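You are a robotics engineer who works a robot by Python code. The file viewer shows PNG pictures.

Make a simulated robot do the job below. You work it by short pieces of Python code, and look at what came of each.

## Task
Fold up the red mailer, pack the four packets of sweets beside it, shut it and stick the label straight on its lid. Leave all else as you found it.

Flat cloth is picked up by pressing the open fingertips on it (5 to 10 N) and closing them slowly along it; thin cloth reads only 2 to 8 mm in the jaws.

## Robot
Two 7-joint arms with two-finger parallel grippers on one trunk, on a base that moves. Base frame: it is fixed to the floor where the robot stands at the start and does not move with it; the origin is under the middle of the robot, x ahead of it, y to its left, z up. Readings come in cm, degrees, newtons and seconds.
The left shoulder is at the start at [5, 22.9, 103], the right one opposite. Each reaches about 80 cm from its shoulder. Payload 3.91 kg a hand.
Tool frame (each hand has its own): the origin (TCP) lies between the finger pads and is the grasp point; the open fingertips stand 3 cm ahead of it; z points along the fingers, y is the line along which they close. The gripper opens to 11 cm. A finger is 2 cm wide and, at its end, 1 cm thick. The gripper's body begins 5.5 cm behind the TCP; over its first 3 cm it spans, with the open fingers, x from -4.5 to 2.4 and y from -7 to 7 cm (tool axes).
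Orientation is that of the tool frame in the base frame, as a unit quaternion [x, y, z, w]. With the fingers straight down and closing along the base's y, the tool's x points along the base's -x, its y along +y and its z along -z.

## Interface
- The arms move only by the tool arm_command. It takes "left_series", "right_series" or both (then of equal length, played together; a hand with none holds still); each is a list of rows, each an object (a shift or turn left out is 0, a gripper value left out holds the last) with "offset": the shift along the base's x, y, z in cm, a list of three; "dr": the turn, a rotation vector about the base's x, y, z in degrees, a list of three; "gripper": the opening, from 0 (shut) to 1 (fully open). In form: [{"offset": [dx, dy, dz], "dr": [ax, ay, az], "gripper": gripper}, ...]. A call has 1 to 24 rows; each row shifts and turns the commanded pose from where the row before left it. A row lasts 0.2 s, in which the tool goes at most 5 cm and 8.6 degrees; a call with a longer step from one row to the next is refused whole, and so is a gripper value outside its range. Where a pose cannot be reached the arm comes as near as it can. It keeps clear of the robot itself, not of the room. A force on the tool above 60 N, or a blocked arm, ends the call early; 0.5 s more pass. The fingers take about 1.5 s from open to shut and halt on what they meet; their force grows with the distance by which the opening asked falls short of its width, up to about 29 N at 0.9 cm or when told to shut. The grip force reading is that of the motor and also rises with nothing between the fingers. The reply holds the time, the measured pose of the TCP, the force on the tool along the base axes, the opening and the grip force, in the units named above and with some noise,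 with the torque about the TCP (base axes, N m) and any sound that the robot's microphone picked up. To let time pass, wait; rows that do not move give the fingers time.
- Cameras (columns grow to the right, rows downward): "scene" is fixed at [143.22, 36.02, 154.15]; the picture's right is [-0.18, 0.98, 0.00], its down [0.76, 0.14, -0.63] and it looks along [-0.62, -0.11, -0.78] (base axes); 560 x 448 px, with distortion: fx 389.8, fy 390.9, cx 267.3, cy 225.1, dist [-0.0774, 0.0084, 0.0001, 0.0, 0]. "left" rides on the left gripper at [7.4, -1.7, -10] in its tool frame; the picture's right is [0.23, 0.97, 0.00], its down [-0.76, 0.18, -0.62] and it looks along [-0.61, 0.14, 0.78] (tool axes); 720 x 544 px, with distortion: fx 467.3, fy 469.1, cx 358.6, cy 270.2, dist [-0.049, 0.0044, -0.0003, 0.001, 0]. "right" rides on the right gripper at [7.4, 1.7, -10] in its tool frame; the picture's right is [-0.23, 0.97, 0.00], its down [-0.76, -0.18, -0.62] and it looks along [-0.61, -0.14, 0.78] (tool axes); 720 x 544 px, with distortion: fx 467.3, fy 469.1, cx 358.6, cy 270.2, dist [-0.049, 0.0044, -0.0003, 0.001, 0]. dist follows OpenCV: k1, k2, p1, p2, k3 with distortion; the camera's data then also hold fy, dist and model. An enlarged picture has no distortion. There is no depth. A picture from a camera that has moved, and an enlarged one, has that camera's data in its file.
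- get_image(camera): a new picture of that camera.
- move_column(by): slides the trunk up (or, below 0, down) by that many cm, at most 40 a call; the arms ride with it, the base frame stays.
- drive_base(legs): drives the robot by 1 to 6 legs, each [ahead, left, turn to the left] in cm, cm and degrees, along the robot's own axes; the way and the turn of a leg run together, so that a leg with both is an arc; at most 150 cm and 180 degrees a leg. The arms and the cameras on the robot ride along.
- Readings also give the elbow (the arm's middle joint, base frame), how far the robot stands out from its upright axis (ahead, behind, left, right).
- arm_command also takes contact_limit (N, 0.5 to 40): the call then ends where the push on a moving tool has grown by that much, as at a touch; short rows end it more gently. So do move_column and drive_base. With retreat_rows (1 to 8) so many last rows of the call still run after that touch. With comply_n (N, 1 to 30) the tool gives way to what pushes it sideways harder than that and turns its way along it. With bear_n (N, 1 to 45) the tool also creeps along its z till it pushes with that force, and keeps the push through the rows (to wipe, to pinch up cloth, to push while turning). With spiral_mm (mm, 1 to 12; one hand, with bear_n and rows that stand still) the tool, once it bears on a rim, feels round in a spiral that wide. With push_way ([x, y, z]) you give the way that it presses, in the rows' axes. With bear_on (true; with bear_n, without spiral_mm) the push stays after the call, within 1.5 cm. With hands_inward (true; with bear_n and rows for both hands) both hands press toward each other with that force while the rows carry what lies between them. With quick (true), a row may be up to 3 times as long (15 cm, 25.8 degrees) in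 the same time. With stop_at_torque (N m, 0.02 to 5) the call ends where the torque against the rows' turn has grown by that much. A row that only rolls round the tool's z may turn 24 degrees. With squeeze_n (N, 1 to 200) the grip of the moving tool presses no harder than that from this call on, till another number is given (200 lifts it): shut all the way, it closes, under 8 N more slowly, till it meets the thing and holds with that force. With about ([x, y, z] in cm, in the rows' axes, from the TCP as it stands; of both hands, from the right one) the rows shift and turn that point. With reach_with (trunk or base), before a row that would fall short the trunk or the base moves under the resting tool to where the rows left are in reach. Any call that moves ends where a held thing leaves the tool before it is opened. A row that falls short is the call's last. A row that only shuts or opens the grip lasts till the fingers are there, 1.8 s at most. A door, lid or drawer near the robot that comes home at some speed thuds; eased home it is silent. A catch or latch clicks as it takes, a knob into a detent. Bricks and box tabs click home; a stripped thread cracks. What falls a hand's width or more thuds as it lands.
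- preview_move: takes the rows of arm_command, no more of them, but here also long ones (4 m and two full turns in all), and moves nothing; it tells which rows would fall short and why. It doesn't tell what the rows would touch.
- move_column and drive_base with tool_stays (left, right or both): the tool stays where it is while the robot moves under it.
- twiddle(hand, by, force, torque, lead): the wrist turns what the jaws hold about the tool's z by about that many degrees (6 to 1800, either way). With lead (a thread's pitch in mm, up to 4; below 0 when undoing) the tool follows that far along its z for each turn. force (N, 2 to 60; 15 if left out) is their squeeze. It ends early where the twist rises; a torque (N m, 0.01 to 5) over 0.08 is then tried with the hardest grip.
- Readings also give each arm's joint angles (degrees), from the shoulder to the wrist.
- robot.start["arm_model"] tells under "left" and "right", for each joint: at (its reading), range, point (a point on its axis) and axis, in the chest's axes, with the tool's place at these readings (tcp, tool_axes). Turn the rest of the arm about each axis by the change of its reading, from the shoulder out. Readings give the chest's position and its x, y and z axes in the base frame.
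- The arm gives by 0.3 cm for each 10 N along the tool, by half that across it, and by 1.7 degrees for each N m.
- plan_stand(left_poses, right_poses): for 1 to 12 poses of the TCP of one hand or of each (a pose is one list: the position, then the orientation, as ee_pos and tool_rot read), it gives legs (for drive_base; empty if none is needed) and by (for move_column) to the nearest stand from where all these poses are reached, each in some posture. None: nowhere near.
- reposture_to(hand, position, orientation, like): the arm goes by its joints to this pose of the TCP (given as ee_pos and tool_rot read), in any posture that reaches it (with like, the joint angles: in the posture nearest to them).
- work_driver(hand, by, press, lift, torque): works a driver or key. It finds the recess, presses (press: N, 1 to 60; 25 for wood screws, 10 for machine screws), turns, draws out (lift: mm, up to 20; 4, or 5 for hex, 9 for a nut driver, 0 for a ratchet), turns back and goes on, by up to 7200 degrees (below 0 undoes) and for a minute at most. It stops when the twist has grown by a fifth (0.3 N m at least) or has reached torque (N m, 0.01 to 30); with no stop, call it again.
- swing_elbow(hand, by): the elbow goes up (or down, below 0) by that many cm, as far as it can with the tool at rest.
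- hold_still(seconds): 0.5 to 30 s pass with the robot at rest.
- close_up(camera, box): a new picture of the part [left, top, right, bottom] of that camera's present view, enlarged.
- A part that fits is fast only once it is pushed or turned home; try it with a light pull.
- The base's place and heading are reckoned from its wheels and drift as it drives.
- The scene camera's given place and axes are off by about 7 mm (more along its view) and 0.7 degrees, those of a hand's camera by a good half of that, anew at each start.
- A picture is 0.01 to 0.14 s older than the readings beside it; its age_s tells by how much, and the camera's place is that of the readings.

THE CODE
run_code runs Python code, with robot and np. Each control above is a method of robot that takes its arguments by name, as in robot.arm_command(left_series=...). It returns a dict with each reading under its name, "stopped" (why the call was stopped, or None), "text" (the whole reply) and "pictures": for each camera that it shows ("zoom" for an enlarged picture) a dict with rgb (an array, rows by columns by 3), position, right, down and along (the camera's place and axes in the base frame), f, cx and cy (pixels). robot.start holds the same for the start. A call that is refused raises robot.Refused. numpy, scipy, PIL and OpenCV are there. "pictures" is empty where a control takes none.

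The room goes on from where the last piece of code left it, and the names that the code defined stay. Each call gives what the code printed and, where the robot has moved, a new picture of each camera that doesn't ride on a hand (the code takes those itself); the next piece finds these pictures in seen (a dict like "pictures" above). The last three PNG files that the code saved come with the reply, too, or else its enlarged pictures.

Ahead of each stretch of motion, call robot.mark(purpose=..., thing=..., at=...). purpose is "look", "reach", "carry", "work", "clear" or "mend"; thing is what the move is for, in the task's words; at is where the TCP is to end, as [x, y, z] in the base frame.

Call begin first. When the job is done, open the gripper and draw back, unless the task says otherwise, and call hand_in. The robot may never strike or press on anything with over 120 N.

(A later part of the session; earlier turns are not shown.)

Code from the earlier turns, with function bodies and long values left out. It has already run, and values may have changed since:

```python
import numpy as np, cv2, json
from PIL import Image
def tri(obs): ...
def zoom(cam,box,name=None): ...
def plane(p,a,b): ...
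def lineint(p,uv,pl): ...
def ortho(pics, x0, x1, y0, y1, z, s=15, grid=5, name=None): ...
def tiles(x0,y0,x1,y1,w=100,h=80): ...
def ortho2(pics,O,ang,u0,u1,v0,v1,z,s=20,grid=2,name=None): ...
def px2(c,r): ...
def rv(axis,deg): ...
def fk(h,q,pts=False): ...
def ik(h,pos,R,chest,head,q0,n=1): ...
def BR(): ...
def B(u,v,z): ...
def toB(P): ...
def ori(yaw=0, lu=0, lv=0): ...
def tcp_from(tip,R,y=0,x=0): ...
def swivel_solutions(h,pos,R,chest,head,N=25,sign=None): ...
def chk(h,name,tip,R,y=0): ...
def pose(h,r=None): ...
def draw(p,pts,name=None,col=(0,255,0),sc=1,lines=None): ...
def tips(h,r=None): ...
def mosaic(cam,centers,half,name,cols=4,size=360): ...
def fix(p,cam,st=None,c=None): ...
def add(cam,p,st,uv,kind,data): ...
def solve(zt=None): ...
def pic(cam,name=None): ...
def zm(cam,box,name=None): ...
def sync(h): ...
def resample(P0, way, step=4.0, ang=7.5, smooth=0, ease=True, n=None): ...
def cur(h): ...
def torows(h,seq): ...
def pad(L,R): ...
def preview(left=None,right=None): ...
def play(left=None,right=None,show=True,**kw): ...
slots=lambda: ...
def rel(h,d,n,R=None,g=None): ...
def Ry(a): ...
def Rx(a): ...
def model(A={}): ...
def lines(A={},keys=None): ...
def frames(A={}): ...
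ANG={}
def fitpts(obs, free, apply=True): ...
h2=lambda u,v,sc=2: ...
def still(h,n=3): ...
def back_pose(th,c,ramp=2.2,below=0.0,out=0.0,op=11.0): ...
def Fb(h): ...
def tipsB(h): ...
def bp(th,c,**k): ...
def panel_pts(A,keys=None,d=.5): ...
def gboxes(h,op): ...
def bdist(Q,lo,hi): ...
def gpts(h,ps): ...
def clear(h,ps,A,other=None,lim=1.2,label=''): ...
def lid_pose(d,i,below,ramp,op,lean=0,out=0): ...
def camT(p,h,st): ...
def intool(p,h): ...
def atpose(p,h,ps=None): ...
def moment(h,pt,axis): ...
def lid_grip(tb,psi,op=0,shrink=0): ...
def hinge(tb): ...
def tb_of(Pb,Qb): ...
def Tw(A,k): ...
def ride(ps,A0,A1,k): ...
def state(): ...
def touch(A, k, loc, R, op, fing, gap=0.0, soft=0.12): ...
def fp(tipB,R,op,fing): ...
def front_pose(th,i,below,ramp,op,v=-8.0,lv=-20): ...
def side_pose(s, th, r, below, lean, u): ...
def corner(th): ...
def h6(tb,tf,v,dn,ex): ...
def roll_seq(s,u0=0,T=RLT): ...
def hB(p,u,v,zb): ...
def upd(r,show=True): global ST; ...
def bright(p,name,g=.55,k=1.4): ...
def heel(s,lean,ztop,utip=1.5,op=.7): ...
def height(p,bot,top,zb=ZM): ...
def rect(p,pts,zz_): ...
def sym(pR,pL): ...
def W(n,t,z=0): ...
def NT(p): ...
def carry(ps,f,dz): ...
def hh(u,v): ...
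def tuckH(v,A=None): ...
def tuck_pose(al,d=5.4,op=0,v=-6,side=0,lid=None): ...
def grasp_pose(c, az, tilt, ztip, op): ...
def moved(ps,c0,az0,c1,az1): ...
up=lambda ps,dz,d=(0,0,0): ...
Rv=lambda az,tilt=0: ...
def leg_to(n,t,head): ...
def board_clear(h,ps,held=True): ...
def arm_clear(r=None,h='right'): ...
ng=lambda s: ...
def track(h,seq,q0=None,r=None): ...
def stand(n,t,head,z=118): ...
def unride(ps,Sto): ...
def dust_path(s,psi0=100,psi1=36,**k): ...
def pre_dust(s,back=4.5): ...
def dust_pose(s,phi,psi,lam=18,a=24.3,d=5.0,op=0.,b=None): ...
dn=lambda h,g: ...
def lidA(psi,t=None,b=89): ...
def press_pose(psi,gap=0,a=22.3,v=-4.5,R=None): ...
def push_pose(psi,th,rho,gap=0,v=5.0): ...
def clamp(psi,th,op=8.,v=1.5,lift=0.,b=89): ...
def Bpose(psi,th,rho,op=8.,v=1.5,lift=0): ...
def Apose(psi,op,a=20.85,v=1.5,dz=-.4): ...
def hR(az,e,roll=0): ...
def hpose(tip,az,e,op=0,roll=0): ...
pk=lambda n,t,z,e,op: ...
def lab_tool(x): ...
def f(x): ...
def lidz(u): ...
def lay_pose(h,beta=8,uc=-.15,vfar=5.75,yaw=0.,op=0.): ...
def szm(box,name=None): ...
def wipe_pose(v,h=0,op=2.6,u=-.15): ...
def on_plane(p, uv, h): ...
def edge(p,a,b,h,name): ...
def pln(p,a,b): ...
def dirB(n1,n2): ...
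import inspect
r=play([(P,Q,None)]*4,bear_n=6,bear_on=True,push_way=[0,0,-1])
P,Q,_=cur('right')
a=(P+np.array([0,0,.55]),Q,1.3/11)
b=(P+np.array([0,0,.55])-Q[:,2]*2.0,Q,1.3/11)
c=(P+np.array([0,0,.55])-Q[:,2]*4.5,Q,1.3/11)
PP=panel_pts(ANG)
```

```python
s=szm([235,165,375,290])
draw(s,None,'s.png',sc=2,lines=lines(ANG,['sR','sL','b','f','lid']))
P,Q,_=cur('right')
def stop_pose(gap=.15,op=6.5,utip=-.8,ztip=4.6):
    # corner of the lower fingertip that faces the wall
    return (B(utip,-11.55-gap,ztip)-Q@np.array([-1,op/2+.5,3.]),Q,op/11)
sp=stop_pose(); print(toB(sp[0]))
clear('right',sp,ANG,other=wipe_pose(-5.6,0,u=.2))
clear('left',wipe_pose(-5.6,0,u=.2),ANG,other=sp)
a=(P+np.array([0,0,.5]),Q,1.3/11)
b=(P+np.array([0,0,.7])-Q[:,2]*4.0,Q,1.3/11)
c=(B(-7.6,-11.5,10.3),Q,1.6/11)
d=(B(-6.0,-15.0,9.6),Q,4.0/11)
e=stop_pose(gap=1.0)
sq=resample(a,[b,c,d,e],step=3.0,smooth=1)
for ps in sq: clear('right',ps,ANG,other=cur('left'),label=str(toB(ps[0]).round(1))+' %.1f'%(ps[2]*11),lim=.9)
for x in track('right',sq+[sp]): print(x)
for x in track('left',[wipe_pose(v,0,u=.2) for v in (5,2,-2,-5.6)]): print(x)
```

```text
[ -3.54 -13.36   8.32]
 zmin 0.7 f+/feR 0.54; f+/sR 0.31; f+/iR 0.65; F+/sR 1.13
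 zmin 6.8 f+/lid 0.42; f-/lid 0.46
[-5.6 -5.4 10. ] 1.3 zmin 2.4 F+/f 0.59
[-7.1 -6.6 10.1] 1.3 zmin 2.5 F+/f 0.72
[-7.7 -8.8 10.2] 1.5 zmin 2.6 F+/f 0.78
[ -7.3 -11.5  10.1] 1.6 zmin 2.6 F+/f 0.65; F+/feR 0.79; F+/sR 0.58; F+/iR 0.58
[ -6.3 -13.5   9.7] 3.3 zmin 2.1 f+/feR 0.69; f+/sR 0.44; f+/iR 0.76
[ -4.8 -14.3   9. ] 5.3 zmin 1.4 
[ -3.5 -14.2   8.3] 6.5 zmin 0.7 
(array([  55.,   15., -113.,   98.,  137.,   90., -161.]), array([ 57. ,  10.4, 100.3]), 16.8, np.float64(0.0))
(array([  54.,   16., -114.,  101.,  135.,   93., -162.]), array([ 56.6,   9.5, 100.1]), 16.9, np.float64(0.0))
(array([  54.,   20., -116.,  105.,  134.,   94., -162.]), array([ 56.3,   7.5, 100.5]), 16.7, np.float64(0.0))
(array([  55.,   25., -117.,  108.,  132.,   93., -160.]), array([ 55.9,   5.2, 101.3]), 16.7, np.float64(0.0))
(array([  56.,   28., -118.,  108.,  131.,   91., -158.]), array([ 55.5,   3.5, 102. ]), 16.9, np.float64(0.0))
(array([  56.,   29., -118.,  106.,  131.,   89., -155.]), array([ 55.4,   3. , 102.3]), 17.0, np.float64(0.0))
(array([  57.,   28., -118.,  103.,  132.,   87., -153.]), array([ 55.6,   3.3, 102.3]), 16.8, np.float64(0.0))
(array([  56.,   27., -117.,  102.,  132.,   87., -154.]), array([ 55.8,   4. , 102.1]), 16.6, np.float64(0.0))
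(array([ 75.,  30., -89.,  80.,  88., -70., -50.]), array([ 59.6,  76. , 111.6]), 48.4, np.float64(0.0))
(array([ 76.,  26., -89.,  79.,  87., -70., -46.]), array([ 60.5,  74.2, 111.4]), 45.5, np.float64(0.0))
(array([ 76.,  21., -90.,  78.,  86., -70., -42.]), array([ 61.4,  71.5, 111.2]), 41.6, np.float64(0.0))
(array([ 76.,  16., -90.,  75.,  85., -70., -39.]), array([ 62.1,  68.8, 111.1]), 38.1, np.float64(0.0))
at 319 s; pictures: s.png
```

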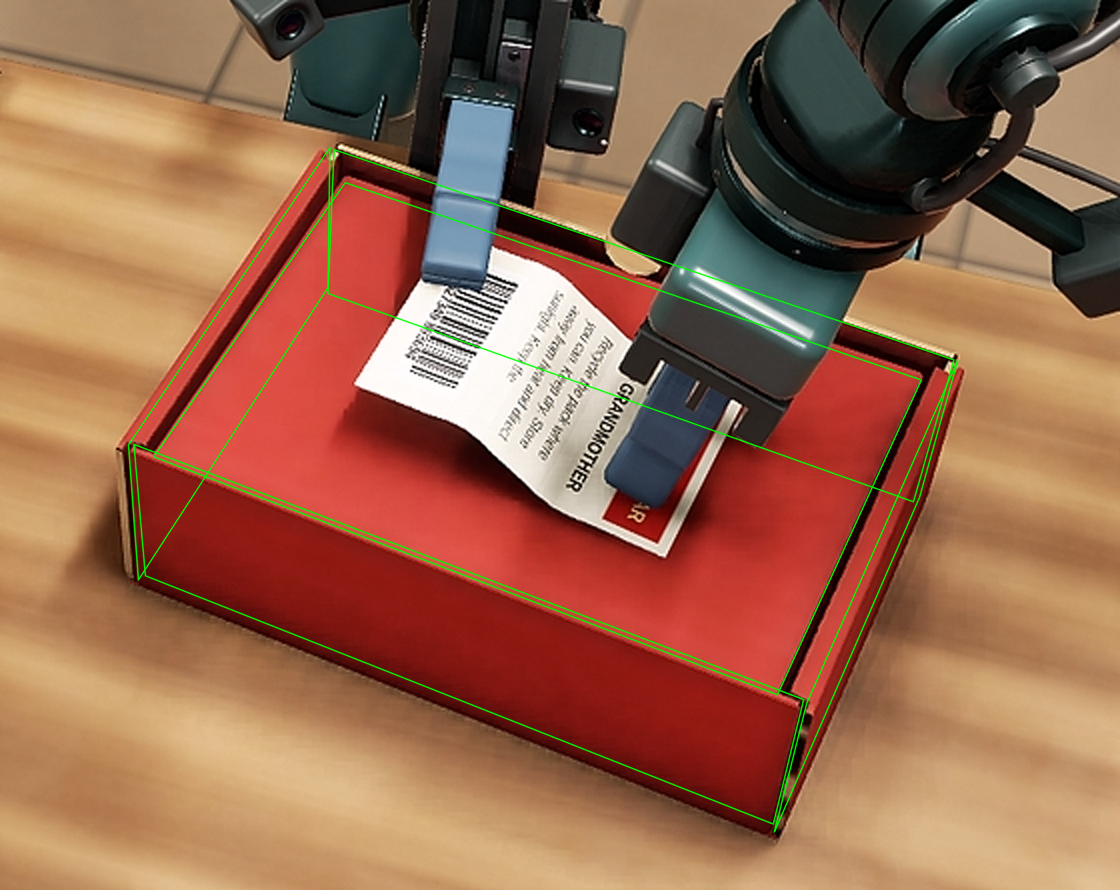

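```python
P,Q,_=cur('right')
a=(P+np.array([0,0,.5]),Q,1.2/11)
b=(P+np.array([0,0,.8])-Q[:,2]*4.2,Q,1.2/11)
robot.mark(purpose='clear',thing='label',at=[float(x) for x in b[0]])
sq=[(P+np.array([0,0,.25]),Q,1.2/11),a,(P+np.array([0,0,.6])-Q[:,2]*.7,Q,1.2/11),(P+np.array([0,0,.7])-Q[:,2]*1.9,Q,1.2/11),(P+np.array([0,0,.8])-Q[:,2]*3.2,Q,1.2/11),b]
r=play(None,sq)
s=szm([245,170,365,266],'s.png'); l=pic('left','l.png'); r_=pic('right','r.png')
```

```text
NEW 321.0 {'left_still pressing with': 6}
t 321.0 stopped None
left pos [86.0, 39.12, 88.46] box [ 0.21  4.73 10.16] F [-0.1, -0.8, 6.4] T [0.01, 0.11, 0.0] open 2.55 0.5 q [75.3, 29.9, -88.8, 79.0, 88.1, -70.6, -50.3]
right pos [75.29, 31.09, 88.5] box [-7.94 -5.89 10.2 ] F [0.3, 0.1, -0.4] T [0.02, -0.02, 0.01] open 1.23 0.0 q [52.8, 15.3, -113.4, 101.1, 134.9, 93.2, -163.4]
['stops so far: 1']
  err right [0.04 0.24 0.07] [ 0.2  0.2 -0.1]
at 321 s; pictures: scene, s.png, l.png, r.png
```

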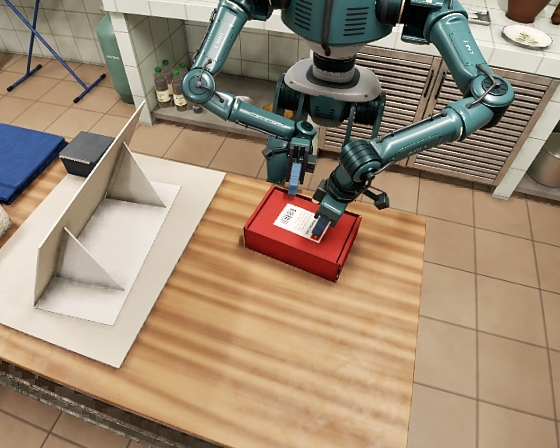

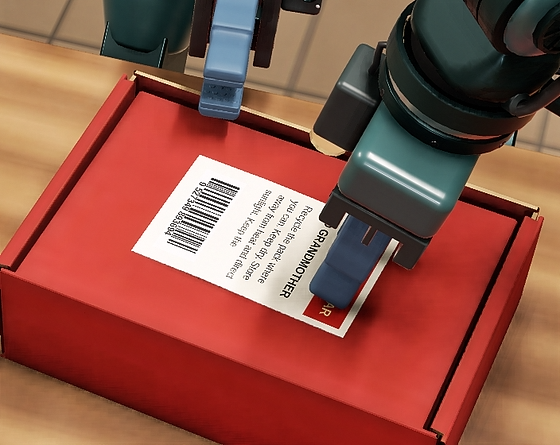

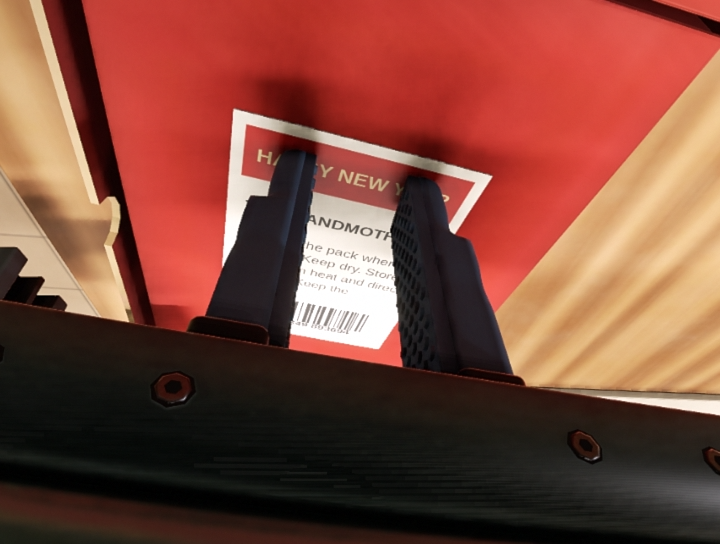

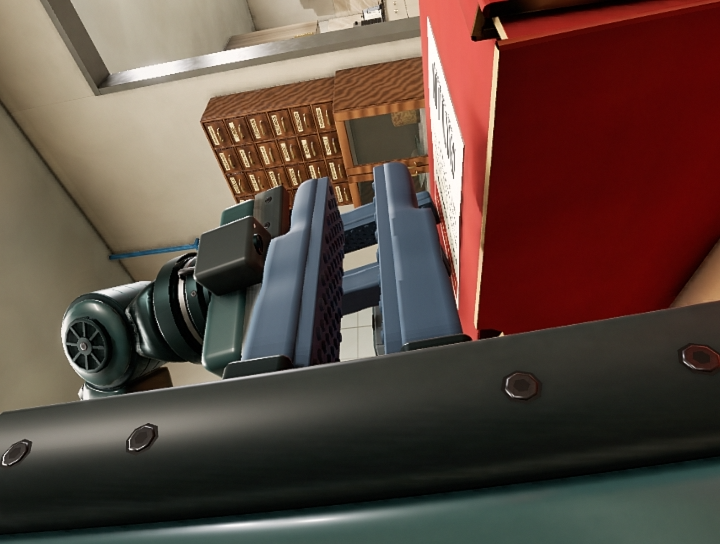

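```python
s=szm([245,170,365,266]); im=draw(s,None,'s.png',sc=2)
# white mask -> label outline on the lid plane
rgb=s['rgb'].astype(float); m=(rgb[...,1]>170)&(rgb[...,2]>160)&(rgb[...,0]>180)
from scipy import ndimage
lab,n=ndimage.label(m); k=lab[235,150]; M=ndimage.binary_fill_holes(lab==k)
cs,_=cv2.findContours(M.astype(np.uint8),cv2.RETR_EXTERNAL,cv2.CHAIN_APPROX_NONE); C=max(cs,key=len)[:,0]
X=np.array([on_plane(s,tuple(map(float,c)),0.05) for c in C])
print(X.min(0),X.max(0))
def fit(sel,ax):
    Y=X[sel]; a=np.polyfit(Y[:,ax],Y[:,1-ax],1); return np.degrees(np.arctan(a[0])).round(2),a[1].round(2),sel.sum()
print('back long edge',fit((X[:,0]>3.0)&(abs(X[:,1])<4.8),1))
print('front long edge',fit((X[:,0]<-2.9)&(X[:,1]>-5)&(X[:,1]<0),1))
print('near short edge',fit((X[:,1]<-5.2)&(abs(X[:,0])<3),0))
```

```text
[-3.89 -5.98  6.8 ] [4.29 5.4  7.17]
back long edge (np.float64(1.39), np.float64(3.94), np.int64(223))
front long edge (np.float64(2.19), np.float64(-3.67), np.int64(88))
near short edge (np.float64(-2.25), np.float64(-5.83), np.int64(74))
at 321 s; pictures: s.png
```

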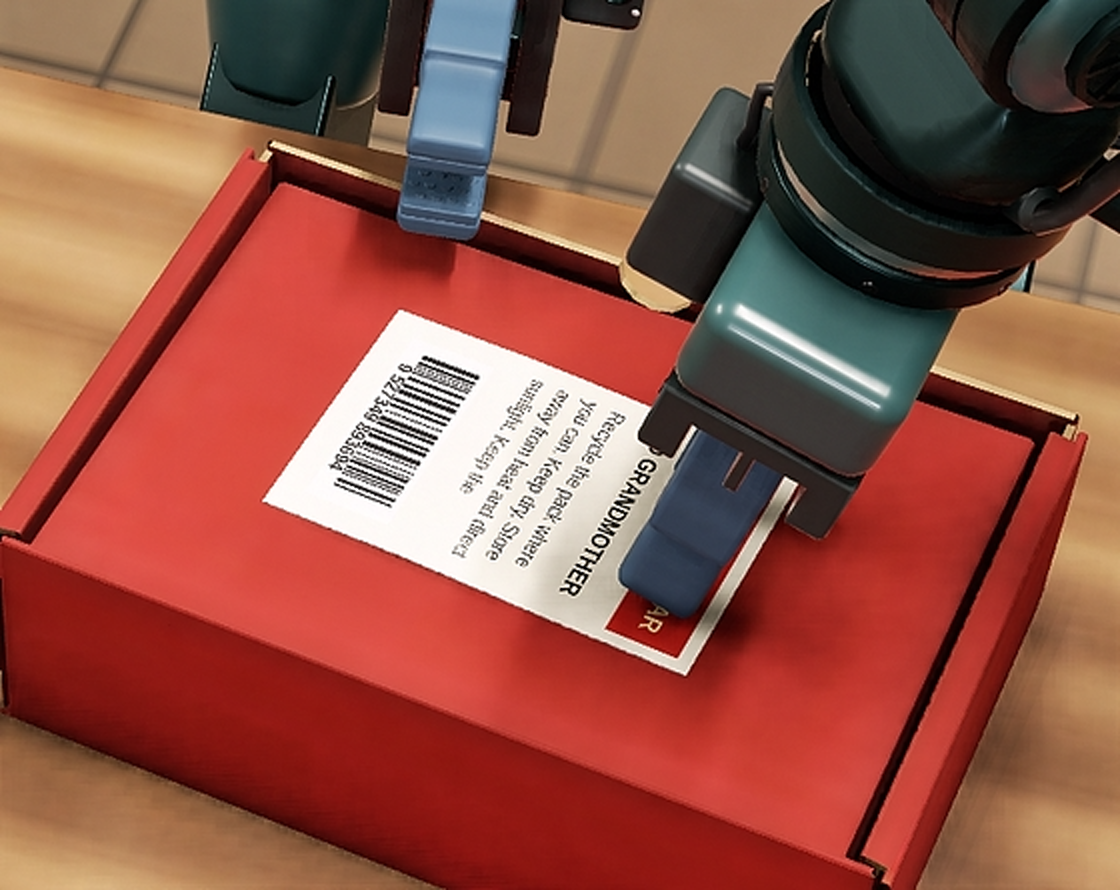

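```python
edge(s,hh(278,183),hh(36,538),0,'lid R'); edge(s,hh(1033,438),hh(848,855),0,'lid L'); edge(s,hh(278,183),hh(1033,438),0,'lid front'); edge(s,hh(36,540),hh(848,857),0,'lid back')
edge(s,hh(400,310),hh(263,500),.05,'label near'); edge(s,hh(263,500),hh(686,675),.05,'label back'); edge(s,hh(790,495),hh(686,675),.05,'label far')
l=pic('left'); draw(l,None,'l.png',sc=2)
edge(l,(233.5,109),(492,175),.05,'label far (L)')
```

```text
lid R [ -6.86 -10.56   6.62] [  7.35 -10.41   7.25] len 14.22 yaw 0.58
lid L [-6.96 10.45  6.62] [ 7.56 10.58  7.26] len 14.54 yaw 0.48
lid front [ -6.86 -10.56   6.62] [-6.96 10.45  6.62] len 21.01 yaw 90.28
lid back [  7.41 -10.38   7.25] [ 7.62 10.59  7.26] len 20.98 yaw 89.43
label near [-3.87 -5.65  6.8 ] [ 3.75 -5.98  7.14] len 7.64 yaw -2.43
label back [ 3.75 -5.98  7.14] [4.29 5.38 7.17] len 11.37 yaw 87.28
label far [-2.3   5.63  6.87] [4.29 5.38 7.17] len 6.60 yaw -2.14
label far (L) [-3.58  5.99  6.81] [3.84 5.84 7.15] len 7.43 yaw -1.09
at 321 s; pictures: l.png
```

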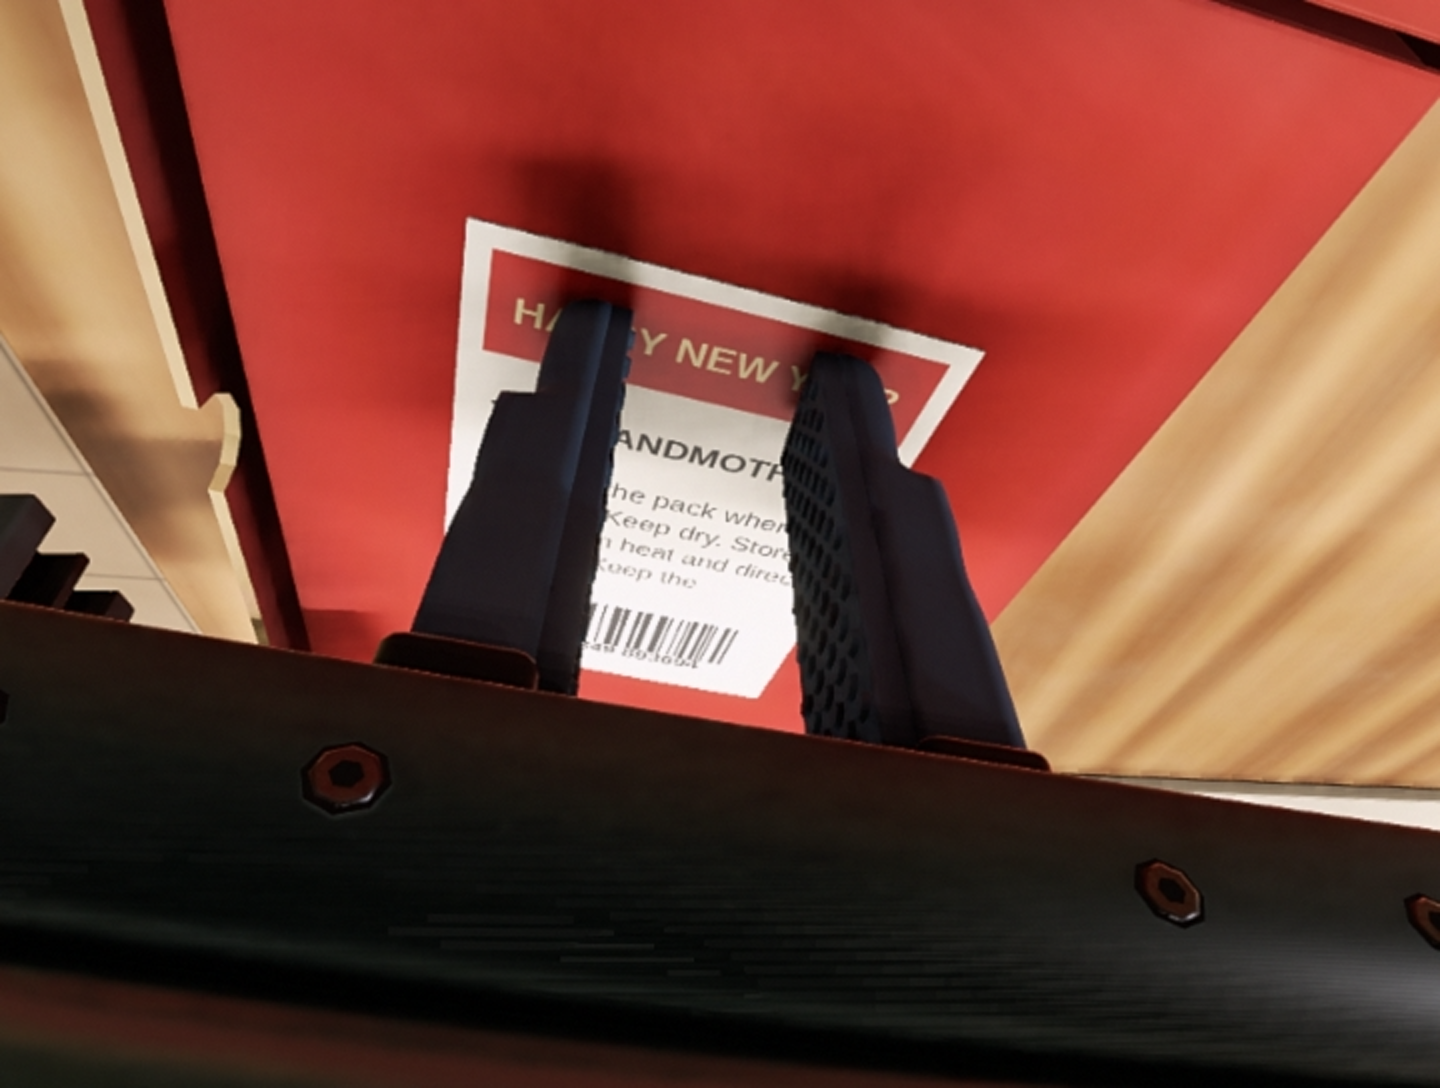

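```python
P,Q,_=cur('right')
c=(B(-7.8,-12.0,10.5),Q,1.6/11)
d=(B(-6.3,-15.2,9.9),Q,3.6/11)
e=stop_pose(gap=1.0,ztip=4.9); sp=stop_pose(gap=.1,ztip=4.9)
sq=resample(cur('right'),[c,d,e],step=3.0,smooth=1)
for ps in sq+[sp]: clear('right',ps,ANG,other=cur('left'),label=str(toB(ps[0]).round(1))+' %.1f'%(ps[2]*11),lim=.9)
robot.mark(purpose='reach',thing='red mailer',at=[float(x) for x in sp[0]])
r=play(None,sq+[stop_pose(gap=.45,ztip=4.9),sp])
print(arm_clear())
s=szm([235,165,375,290],'s.png'); r_=pic('right','r.png')
```

```text
[-7.9 -7.7 10.2] 1.3 zmin 2.7 
[-7.8 -9.9 10.3] 1.5 zmin 2.8 
[ -7.4 -12.4  10.3] 1.9 zmin 2.7 F+/f 0.74; F+/feR 0.90; F+/sR 0.60; F+/iR 0.74
[ -6.3 -14.1   9.9] 3.3 zmin 2.3 
[ -4.8 -14.5   9.2] 5.4 zmin 1.6 
[ -3.5 -14.2   8.6] 6.5 zmin 1.0 
[ -3.5 -13.3   8.6] 6.5 zmin 1.0 f+/feR 0.50; f+/sR 0.24; f+/iR 0.57
NEW 322.9 {'left_still pressing with': 6}
t 322.9 stopped None
left pos [86.0, 39.12, 88.46] box [ 0.21  4.73 10.16] F [-0.6, 0.6, 7.5] T [0.09, 0.08, 0.04] open 2.56 0.5 q [75.3, 29.9, -88.8, 79.0, 88.1, -70.6, -50.3]
right pos [77.68, 22.75, 86.9] box [ -3.38 -13.28   8.6 ] F [-0.8, -0.3, -0.2] T [-0.02, 0.01, -0.07] open 6.52 0.0 q [56.5, 27.0, -116.5, 101.9, 132.8, 86.3, -154.4]
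['stops so far: 1']
  err right [ 0.15  0.03 -0.02] [ 0.1  0.4 -0.1]
('elbow', array([ 55.8,   3.8, 102. ]), 'arm axis to stand 16.6')
at 323 s; pictures: scene, s.png, r.png
```

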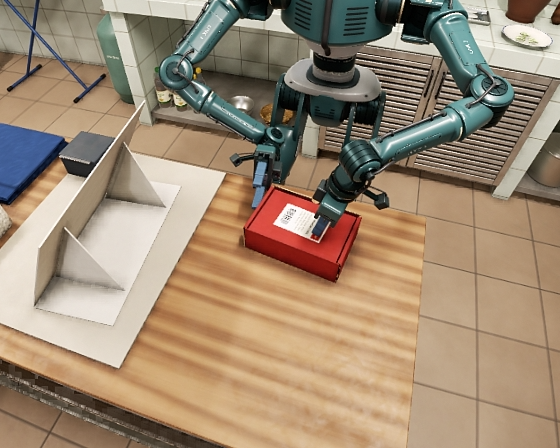

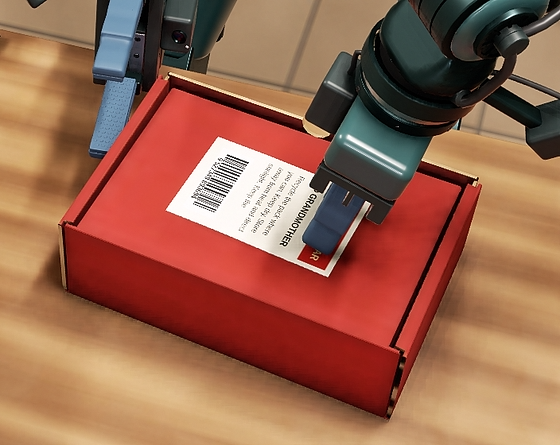

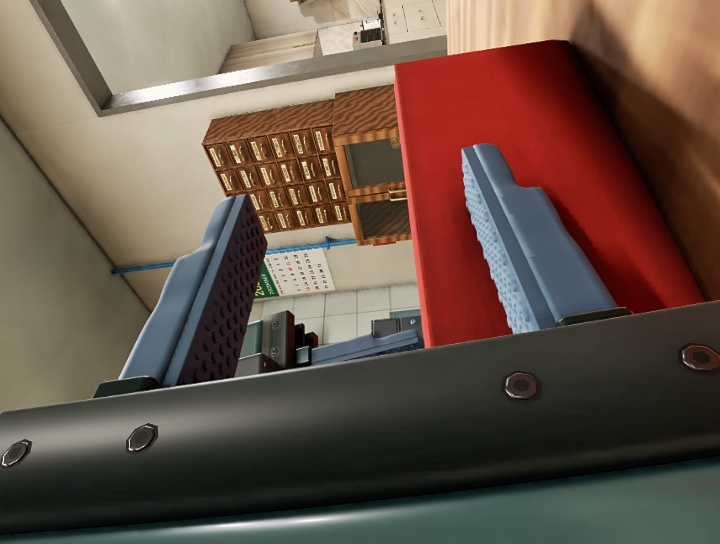

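```python
robot.mark(purpose='work',thing='label',at=[float(x) for x in wipe_pose(-5.2,0,u=.2)[0]])
P,Q,_=cur('left')
EV=BR()[:,1]
r=play([(P-EV*d_,Q,None) for d_ in (.3,.8,1.4,2.0)],bear_n=5,bear_on=True,push_way=[0,0,-1])
s=szm([245,170,365,266]); draw(s,None,'s.png',sc=2,lines=lines(ANG,['lid'])); l=pic('left','l.png')
def label_fit(s,seed=(235,150)):
    rgb=s['rgb'].astype(float); m=(rgb[...,1]>170)&(rgb[...,2]>160)&(rgb[...,0]>180)
    lab,n=ndimage.label(m); k=np.argmax(np.bincount(lab.ravel())[1:])+1; M=ndimage.binary_fill_holes(lab==k)
    cs,_=cv2.findContours(M.astype(np.uint8),cv2.RETR_EXTERNAL,cv2.CHAIN_APPROX_NONE); C=max(cs,key=len)[:,0]
    X=np.array([on_plane(s,tuple(map(float,c)),0.05) for c in C]); return X
X=label_fit(s); print(X.min(0),X.max(0))
print('near short edge',fit((X[:,1]<X[:,1].min()+.6)&(abs(X[:,0])<3),0))
```

```text
NEW 324.2 {'left_still pressing with': 5}
t 324.2 stopped None
left pos [85.48, 37.36, 88.35] box [ 0.18  2.89 10.05] F [1.3, 2.6, 6.1] T [0.11, 0.07, -0.07] open 2.58 0.1 q [75.3, 27.5, -88.9, 78.7, 87.1, -70.8, -48.0]
right pos [77.59, 22.93, 86.97] box [ -3.52 -13.13   8.67] F [-0.4, -1.6, 0.1] T [-0.05, 0.02, -0.03] open 6.52 0.8 q [56.5, 27.0, -116.5, 102.0, 132.8, 86.4, -154.5]
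['stops so far: 1']
[-3.87 -5.96  6.8 ] [4.3  5.7  7.17]
near short edge (np.float64(-2.3), np.float64(-5.81), np.int64(75))
at 324 s; pictures: scene, s.png, l.png
```

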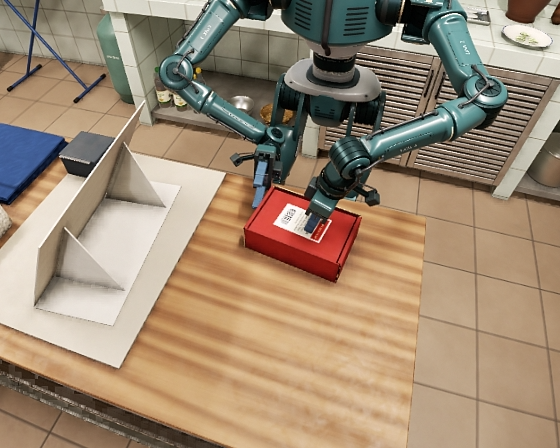

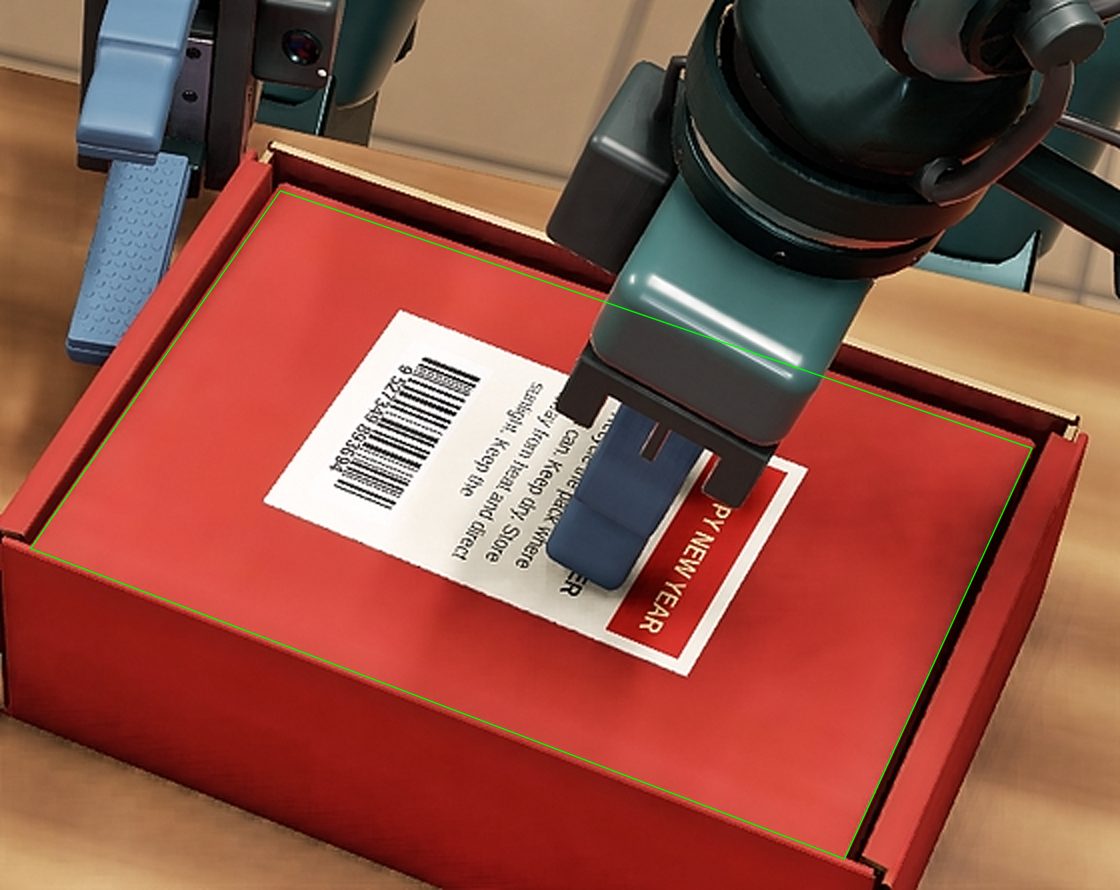

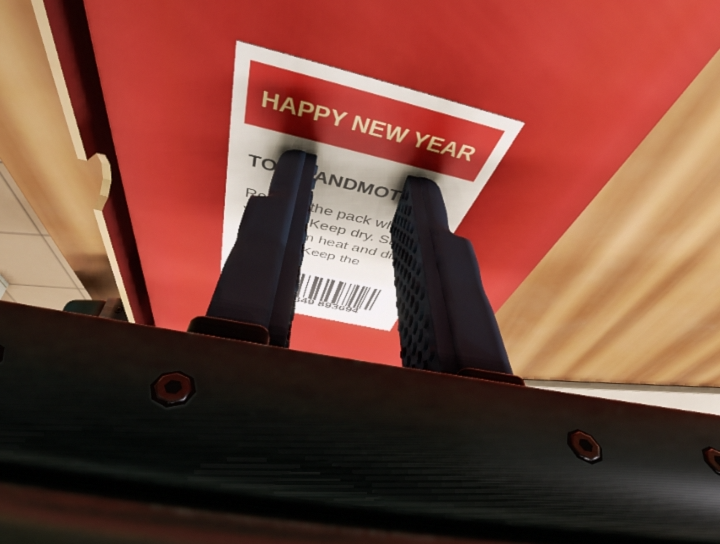

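```python
P,Q,_=cur('left')
print(toB(P+Q@np.array([1,0,3.])))
ds=[.4,1.0,1.7,2.4,3.1,3.8,4.5,5.2,5.9,6.6,7.2,7.7,8.1,8.3]
r=play([(P-EV*d_,Q,None) for d_ in ds],bear_n=6,push_way=[0,0,-1])
P,Q=pose('left'); print(toB(P+Q@np.array([1,0,3.])))
s=szm([245,170,365,266]); draw(s,None,'s.png',sc=2); l=pic('left','l.png'); r_=pic('right','r.png')
```

```text
[0.31 3.14 6.9 ]
t 327.4 stopped None
left pos [83.2, 29.4, 88.42] box [ 0.14 -5.39 10.12] F [0.5, 4.1, 7.2] T [0.18, 0.03, -0.06] open 2.58 0.2 q [74.9, 16.4, -88.8, 75.1, 84.0, -71.2, -40.2]
right pos [77.6, 22.93, 86.97] box [ -3.51 -13.13   8.67] F [-0.5, -0.7, -0.9] T [-0.04, 0.03, -0.06] open 6.52 0.0 q [56.5, 27.0, -116.5, 102.0, 132.8, 86.4, -154.5]
['stops so far: 1']
[ 0.25 -5.14  6.97]
at 327 s; pictures: scene, s.png, l.png, r.png
```

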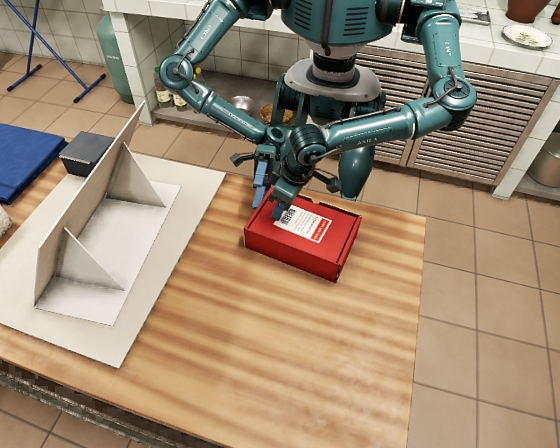

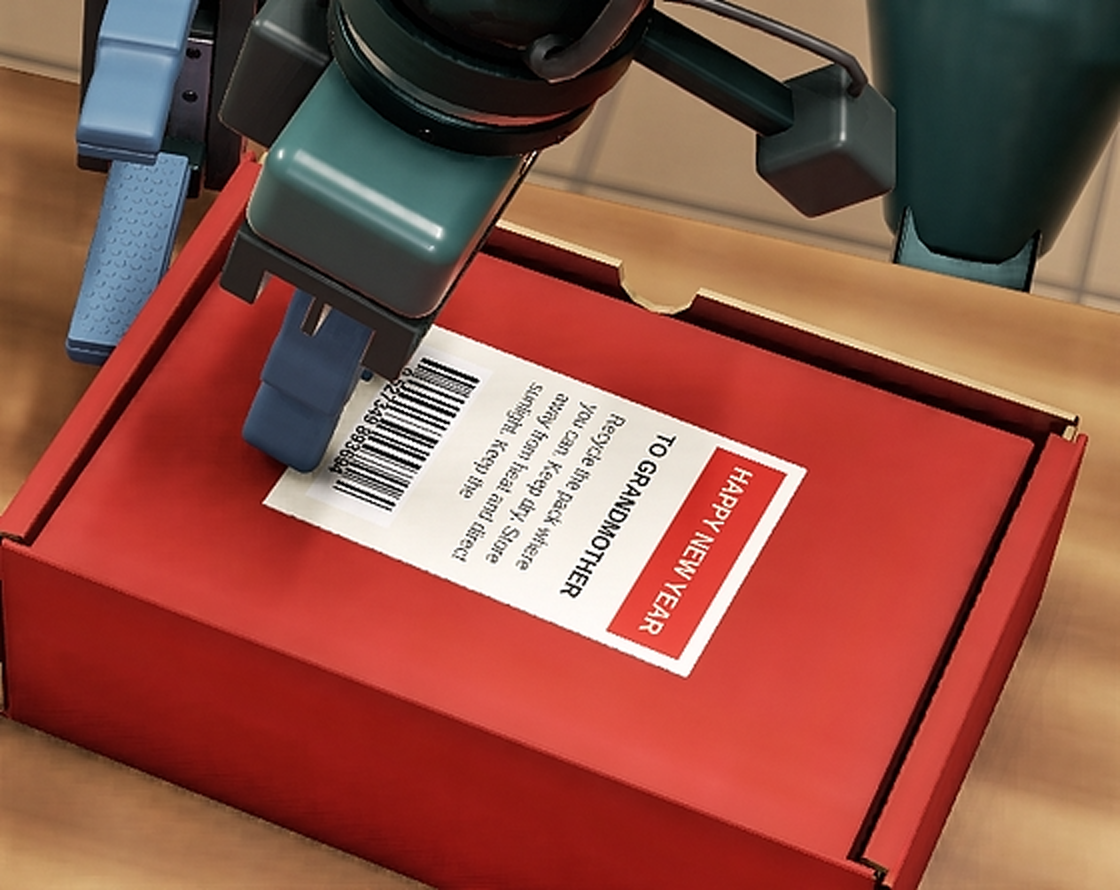

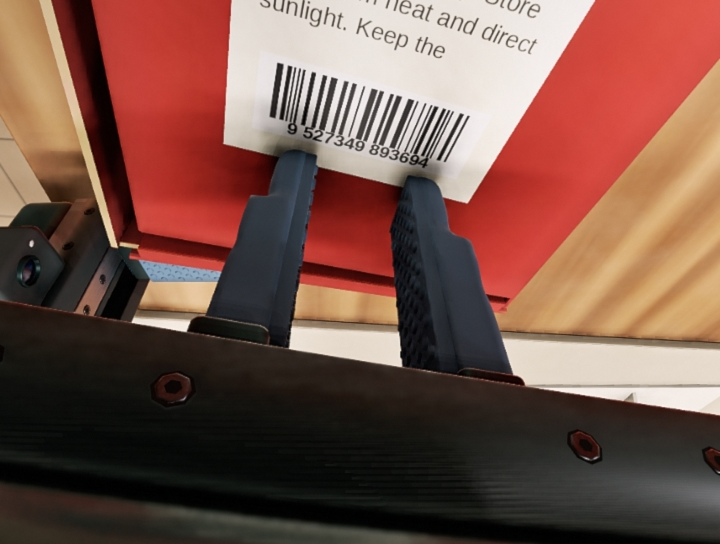

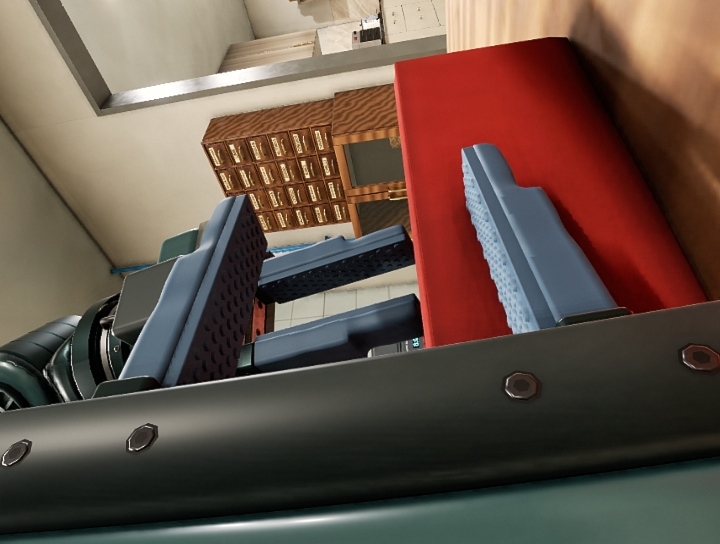

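```python
PL,QL,_=cur('left'); PR,QR,_=cur('right')
Lw=[(PL+np.array([0,0,2.5])+EV*.3,QL,2.6/11),(B(-1,0,20),QL,.6),(B(-4,9,27),QL,1.0)]
Rw=[(B(-4.5,-15.0,9.3),QR,6.5/11),(B(-8.5,-17.5,14),QR,.8),(B(-12,-18.5,21),QR,1.0)]
sl=resample(cur('left'),Lw,n=9,smooth=1); sr=resample(cur('right'),Rw,n=9,smooth=1)
for a_,b_ in zip(sl,sr):
    clear('left',a_,ANG,other=b_,label='L'+str(toB(a_[0]).round(1))); clear('right',b_,ANG,other=a_,label='   R'+str(toB(b_[0]).round(1))+str(NT(b_[0]).round(1)))
for x in track('right',sr): print(x)
for x in track('left',sl)[-2:]: print(x)
preview(sl,sr)
```

```text
L[ 0.1 -5.  11.8] zmin 8.6 
   R[ -4.2 -14.3   9.1][73.2 31.6 87.4] zmin 1.6 f+/sR 1.19
L[-0.1 -3.9 14.1] zmin 10.8 
   R[ -5.2 -15.3  10.1][72.1 30.7 88.4] zmin 2.6 
L[-0.5 -2.4 16.5] zmin 13.2 
   R[ -6.4 -16.2  11.5][70.8 30.  89.8] zmin 3.9 
L[-0.9 -0.7 18.8] zmin 15.5 
   R[ -7.6 -16.9  13. ][69.5 29.5 91.3] zmin 5.4 
L[-1.4  1.3 20.9] zmin 17.5 
   R[ -8.7 -17.5  14.6][68.3 29.  92.9] zmin 7.0 
L[-2.1  3.4 22.7] zmin 19.3 
   R[ -9.7 -17.8  16.4][67.2 28.8 94.7] zmin 8.8 
L[-2.9  5.7 24.4] zmin 21.0 
   R[-10.6 -18.1  18.2][66.3 28.7 96.5] zmin 10.7 
L[-3.5  7.6 25.9] zmin 22.5 
   R[-11.4 -18.3  19.8][65.5 28.6 98.1] zmin 12.3 
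L[-4.  9. 27.] zmin 23.6 
   R[-12.  -18.5  21. ][64.9 28.5 99.3] zmin 13.4 
(array([  57.,   29., -117.,  105.,  132.,   87., -155.]), array([ 55.4,   2.9, 102.5]), 17.0, np.float64(0.0))
(array([  57.,   32., -118.,  109.,  131.,   89., -156.]), array([ 55.1,   1.8, 103. ]), 17.4, np.float64(0.0))
(array([  58.,   34., -119.,  114.,  130.,   90., -158.]), array([ 54.7,   0.7, 103.6]), 17.9, np.float64(0.0))
(array([  59.,   36., -119.,  119.,  130.,   92., -160.]), array([ 54.4,  -0.2, 104.2]), 18.4, np.float64(0.0))
(array([  59.,   38., -120.,  123.,  129.,   94., -162.]), array([ 54.1,  -1. , 104.7]), 18.8, np.float64(0.0))
(array([  60.,   39., -120.,  127.,  129.,   95., -165.]), array([ 54. ,  -1.5, 105.2]), 19.1, np.float64(0.0))
(array([  61.,   40., -119.,  132.,  130.,   97., -168.]), array([ 54. ,  -2. , 105.8]), 19.4, np.float64(0.0))
(array([  62.,   41., -119.,  135.,  130.,   98., -170.]), array([ 54. ,  -2.3, 106.2]), 19.5, np.float64(0.0))
(array([  65.,   40., -122.,  138.,  132.,  101., -170.]), array([ 54.9,  -1.9, 107.3]), 18.8, np.float64(0.0))
(array([ 88.,  39., -80.,  93.,  97., -87., -44.]), array([ 57.9,  80.5, 118. ]), 54.8, np.float64(0.0))
(array([ 89.,  41., -79.,  94.,  98., -89., -45.]), array([ 57.2,  81.4, 118.4]), 56.5, np.float64(0.0))
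preview: every row is in reach
at 327 s; pictures: scene
```

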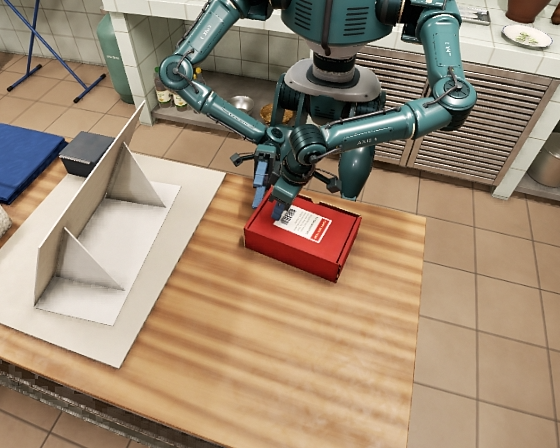

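```python
best=None
for sg in (1,-1):
    Q2=QR@rv([0,0,1],sg*20)
    Rw=[(B(-4.5,-15.0,9.3),QR,6.5/11),(B(-7.5,-17.8,14),QR@rv([0,0,1],sg*6),.8),(B(-10,-20,21),Q2,1.0)]
    s_=resample(cur('right'),Rw,n=9,smooth=1); t_=track('right',s_); print(sg,t_[-1])
    if best is None or t_[-1][0][6]>best[0]: best=(t_[-1][0][6],s_)
sr=best[1]
for a_,b_ in zip(sl,sr): clear('right',b_,ANG,other=a_,label=str(board_clear('right',b_,False)))
pv=preview(sl,sr)
if 'every row' in pv['text']:
    robot.mark(purpose='clear',thing='red mailer',at=[float(x) for x in sl[-1][0]])
    r=play(sl,sr); print(arm_clear())
    s=szm([235,165,375,290]); draw(s,None,'s.png',sc=2); l=pic('left','l.png'); r_=pic('right','r.png')
```

```text
1 (array([  61.,   47., -115.,  137.,  130.,   92., -150.]), array([ 52. ,  -4.8, 107.1]), 21.5, np.float64(0.0))
-1 (array([  88.,   30., -143.,  137.,  144.,  111., -170.]), array([ 60. ,   2.2, 115.8]), 16.2, np.float64(0.0))
('cam', np.float64(22.7)) zmin 1.6 f+/sR 1.18
('cam', np.float64(21.8)) zmin 2.6 
('cam', np.float64(21.0)) zmin 4.1 
('cam', np.float64(20.4)) zmin 5.6 
('cam', np.float64(19.8)) zmin 7.1 
('cam', np.float64(19.4)) zmin 8.8 
('cam', np.float64(19.0)) zmin 10.5 
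('cam', np.float64(18.8)) zmin 12.1 
('cam', np.float64(18.7)) zmin 13.2 
preview: every row is in reach
t 329.6 stopped None
left pos [83.02, 44.28, 105.19] box [-4.06  8.89 26.89] F [0.2, -0.3, -0.1] T [0.0, 0.0, -0.01] open 10.99 0.1 q [88.1, 42.0, -78.6, 94.6, 98.0, -88.5, -44.9]
right pos [69.73, 18.19, 99.26] box [ -9.81 -19.82  20.96] F [-0.6, 0.1, -0.2] T [-0.02, -0.02, -0.01] open 10.75 0.0 q [61.2, 46.0, -114.6, 136.5, 130.9, 92.2, -150.4]
['stops so far: 1']
  err left [-0.06 -0.11 -0.11] [-0.2  0.1  0.1]
  err right [ 0.19  0.18 -0.04] [ 0.1  0.1 -0.3]
('elbow', array([ 52.2,  -4.6, 106.9]), 'arm axis to stand 21.3')
at 330 s; pictures: scene, s.png, l.png, r.png
```

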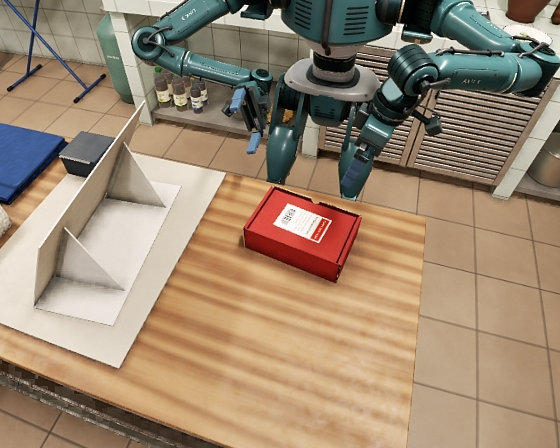

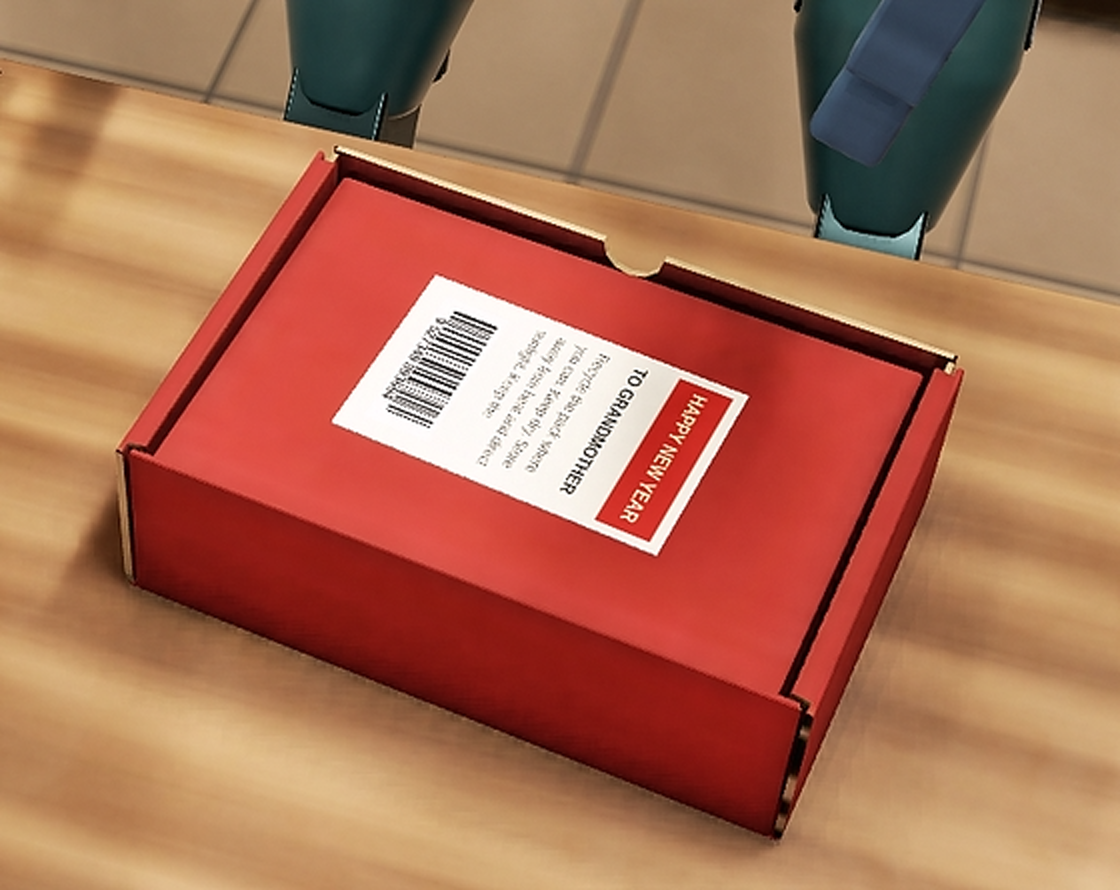

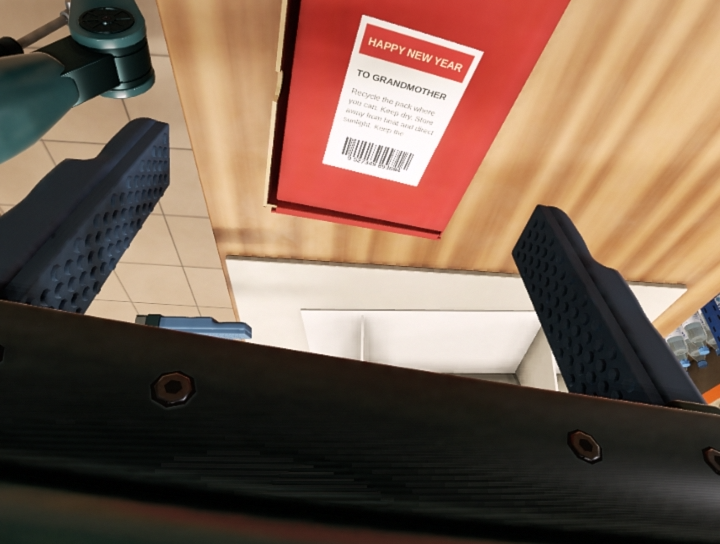

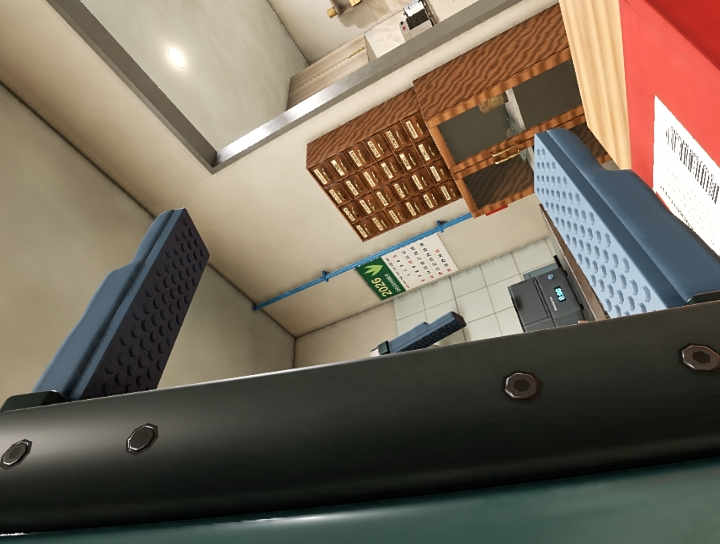

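```python
edge(s,hh(435,275),hh(331,421),.05,'label near'); edge(s,hh(331,421),hh(656,555),.05,'label back'); edge(s,hh(749,397),hh(656,555),.05,'label far'); edge(s,hh(435,275),hh(749,397),.05,'label front')
edge(s,hh(344,179),hh(157,448),0,'lid R'); edge(s,hh(921,374),hh(780,690),0,'lid L'); edge(s,hh(344,179),hh(921,374),0,'lid front')
now=robot.get_image(camera='scene')['pictures']['scene']['rgb']; st=robot.start['pictures']['scene']['rgb']
Image.fromarray(cv2.resize(np.hstack([st,now]),None,fx=1.5,fy=1.5,interpolation=cv2.INTER_CUBIC)).save('cmp.png')
z=zm('left',[230,0,590,272],'lz.png')
```

```text
label near [-3.8  -5.69  6.8 ] [ 3.82 -5.97  7.14] len 7.63 yaw -2.15
label back [ 3.82 -5.97  7.14] [4.34 5.4  7.17] len 11.39 yaw 87.38
label far [-3.28  5.74  6.83] [4.34 5.4  7.17] len 7.63 yaw -2.51
label front [-3.8  -5.69  6.8 ] [-3.28  5.74  6.83] len 11.44 yaw 87.40
lid R [ -6.76 -10.48   6.62] [  7.33 -10.45   7.25] len 14.11 yaw 0.14
lid L [-6.87 10.45  6.62] [ 7.51 10.55  7.26] len 14.39 yaw 0.40
lid front [ -6.76 -10.48   6.62] [-6.87 10.45  6.62] len 20.94 yaw 90.29
at 330 s; pictures: cmp.png, lz.png
```

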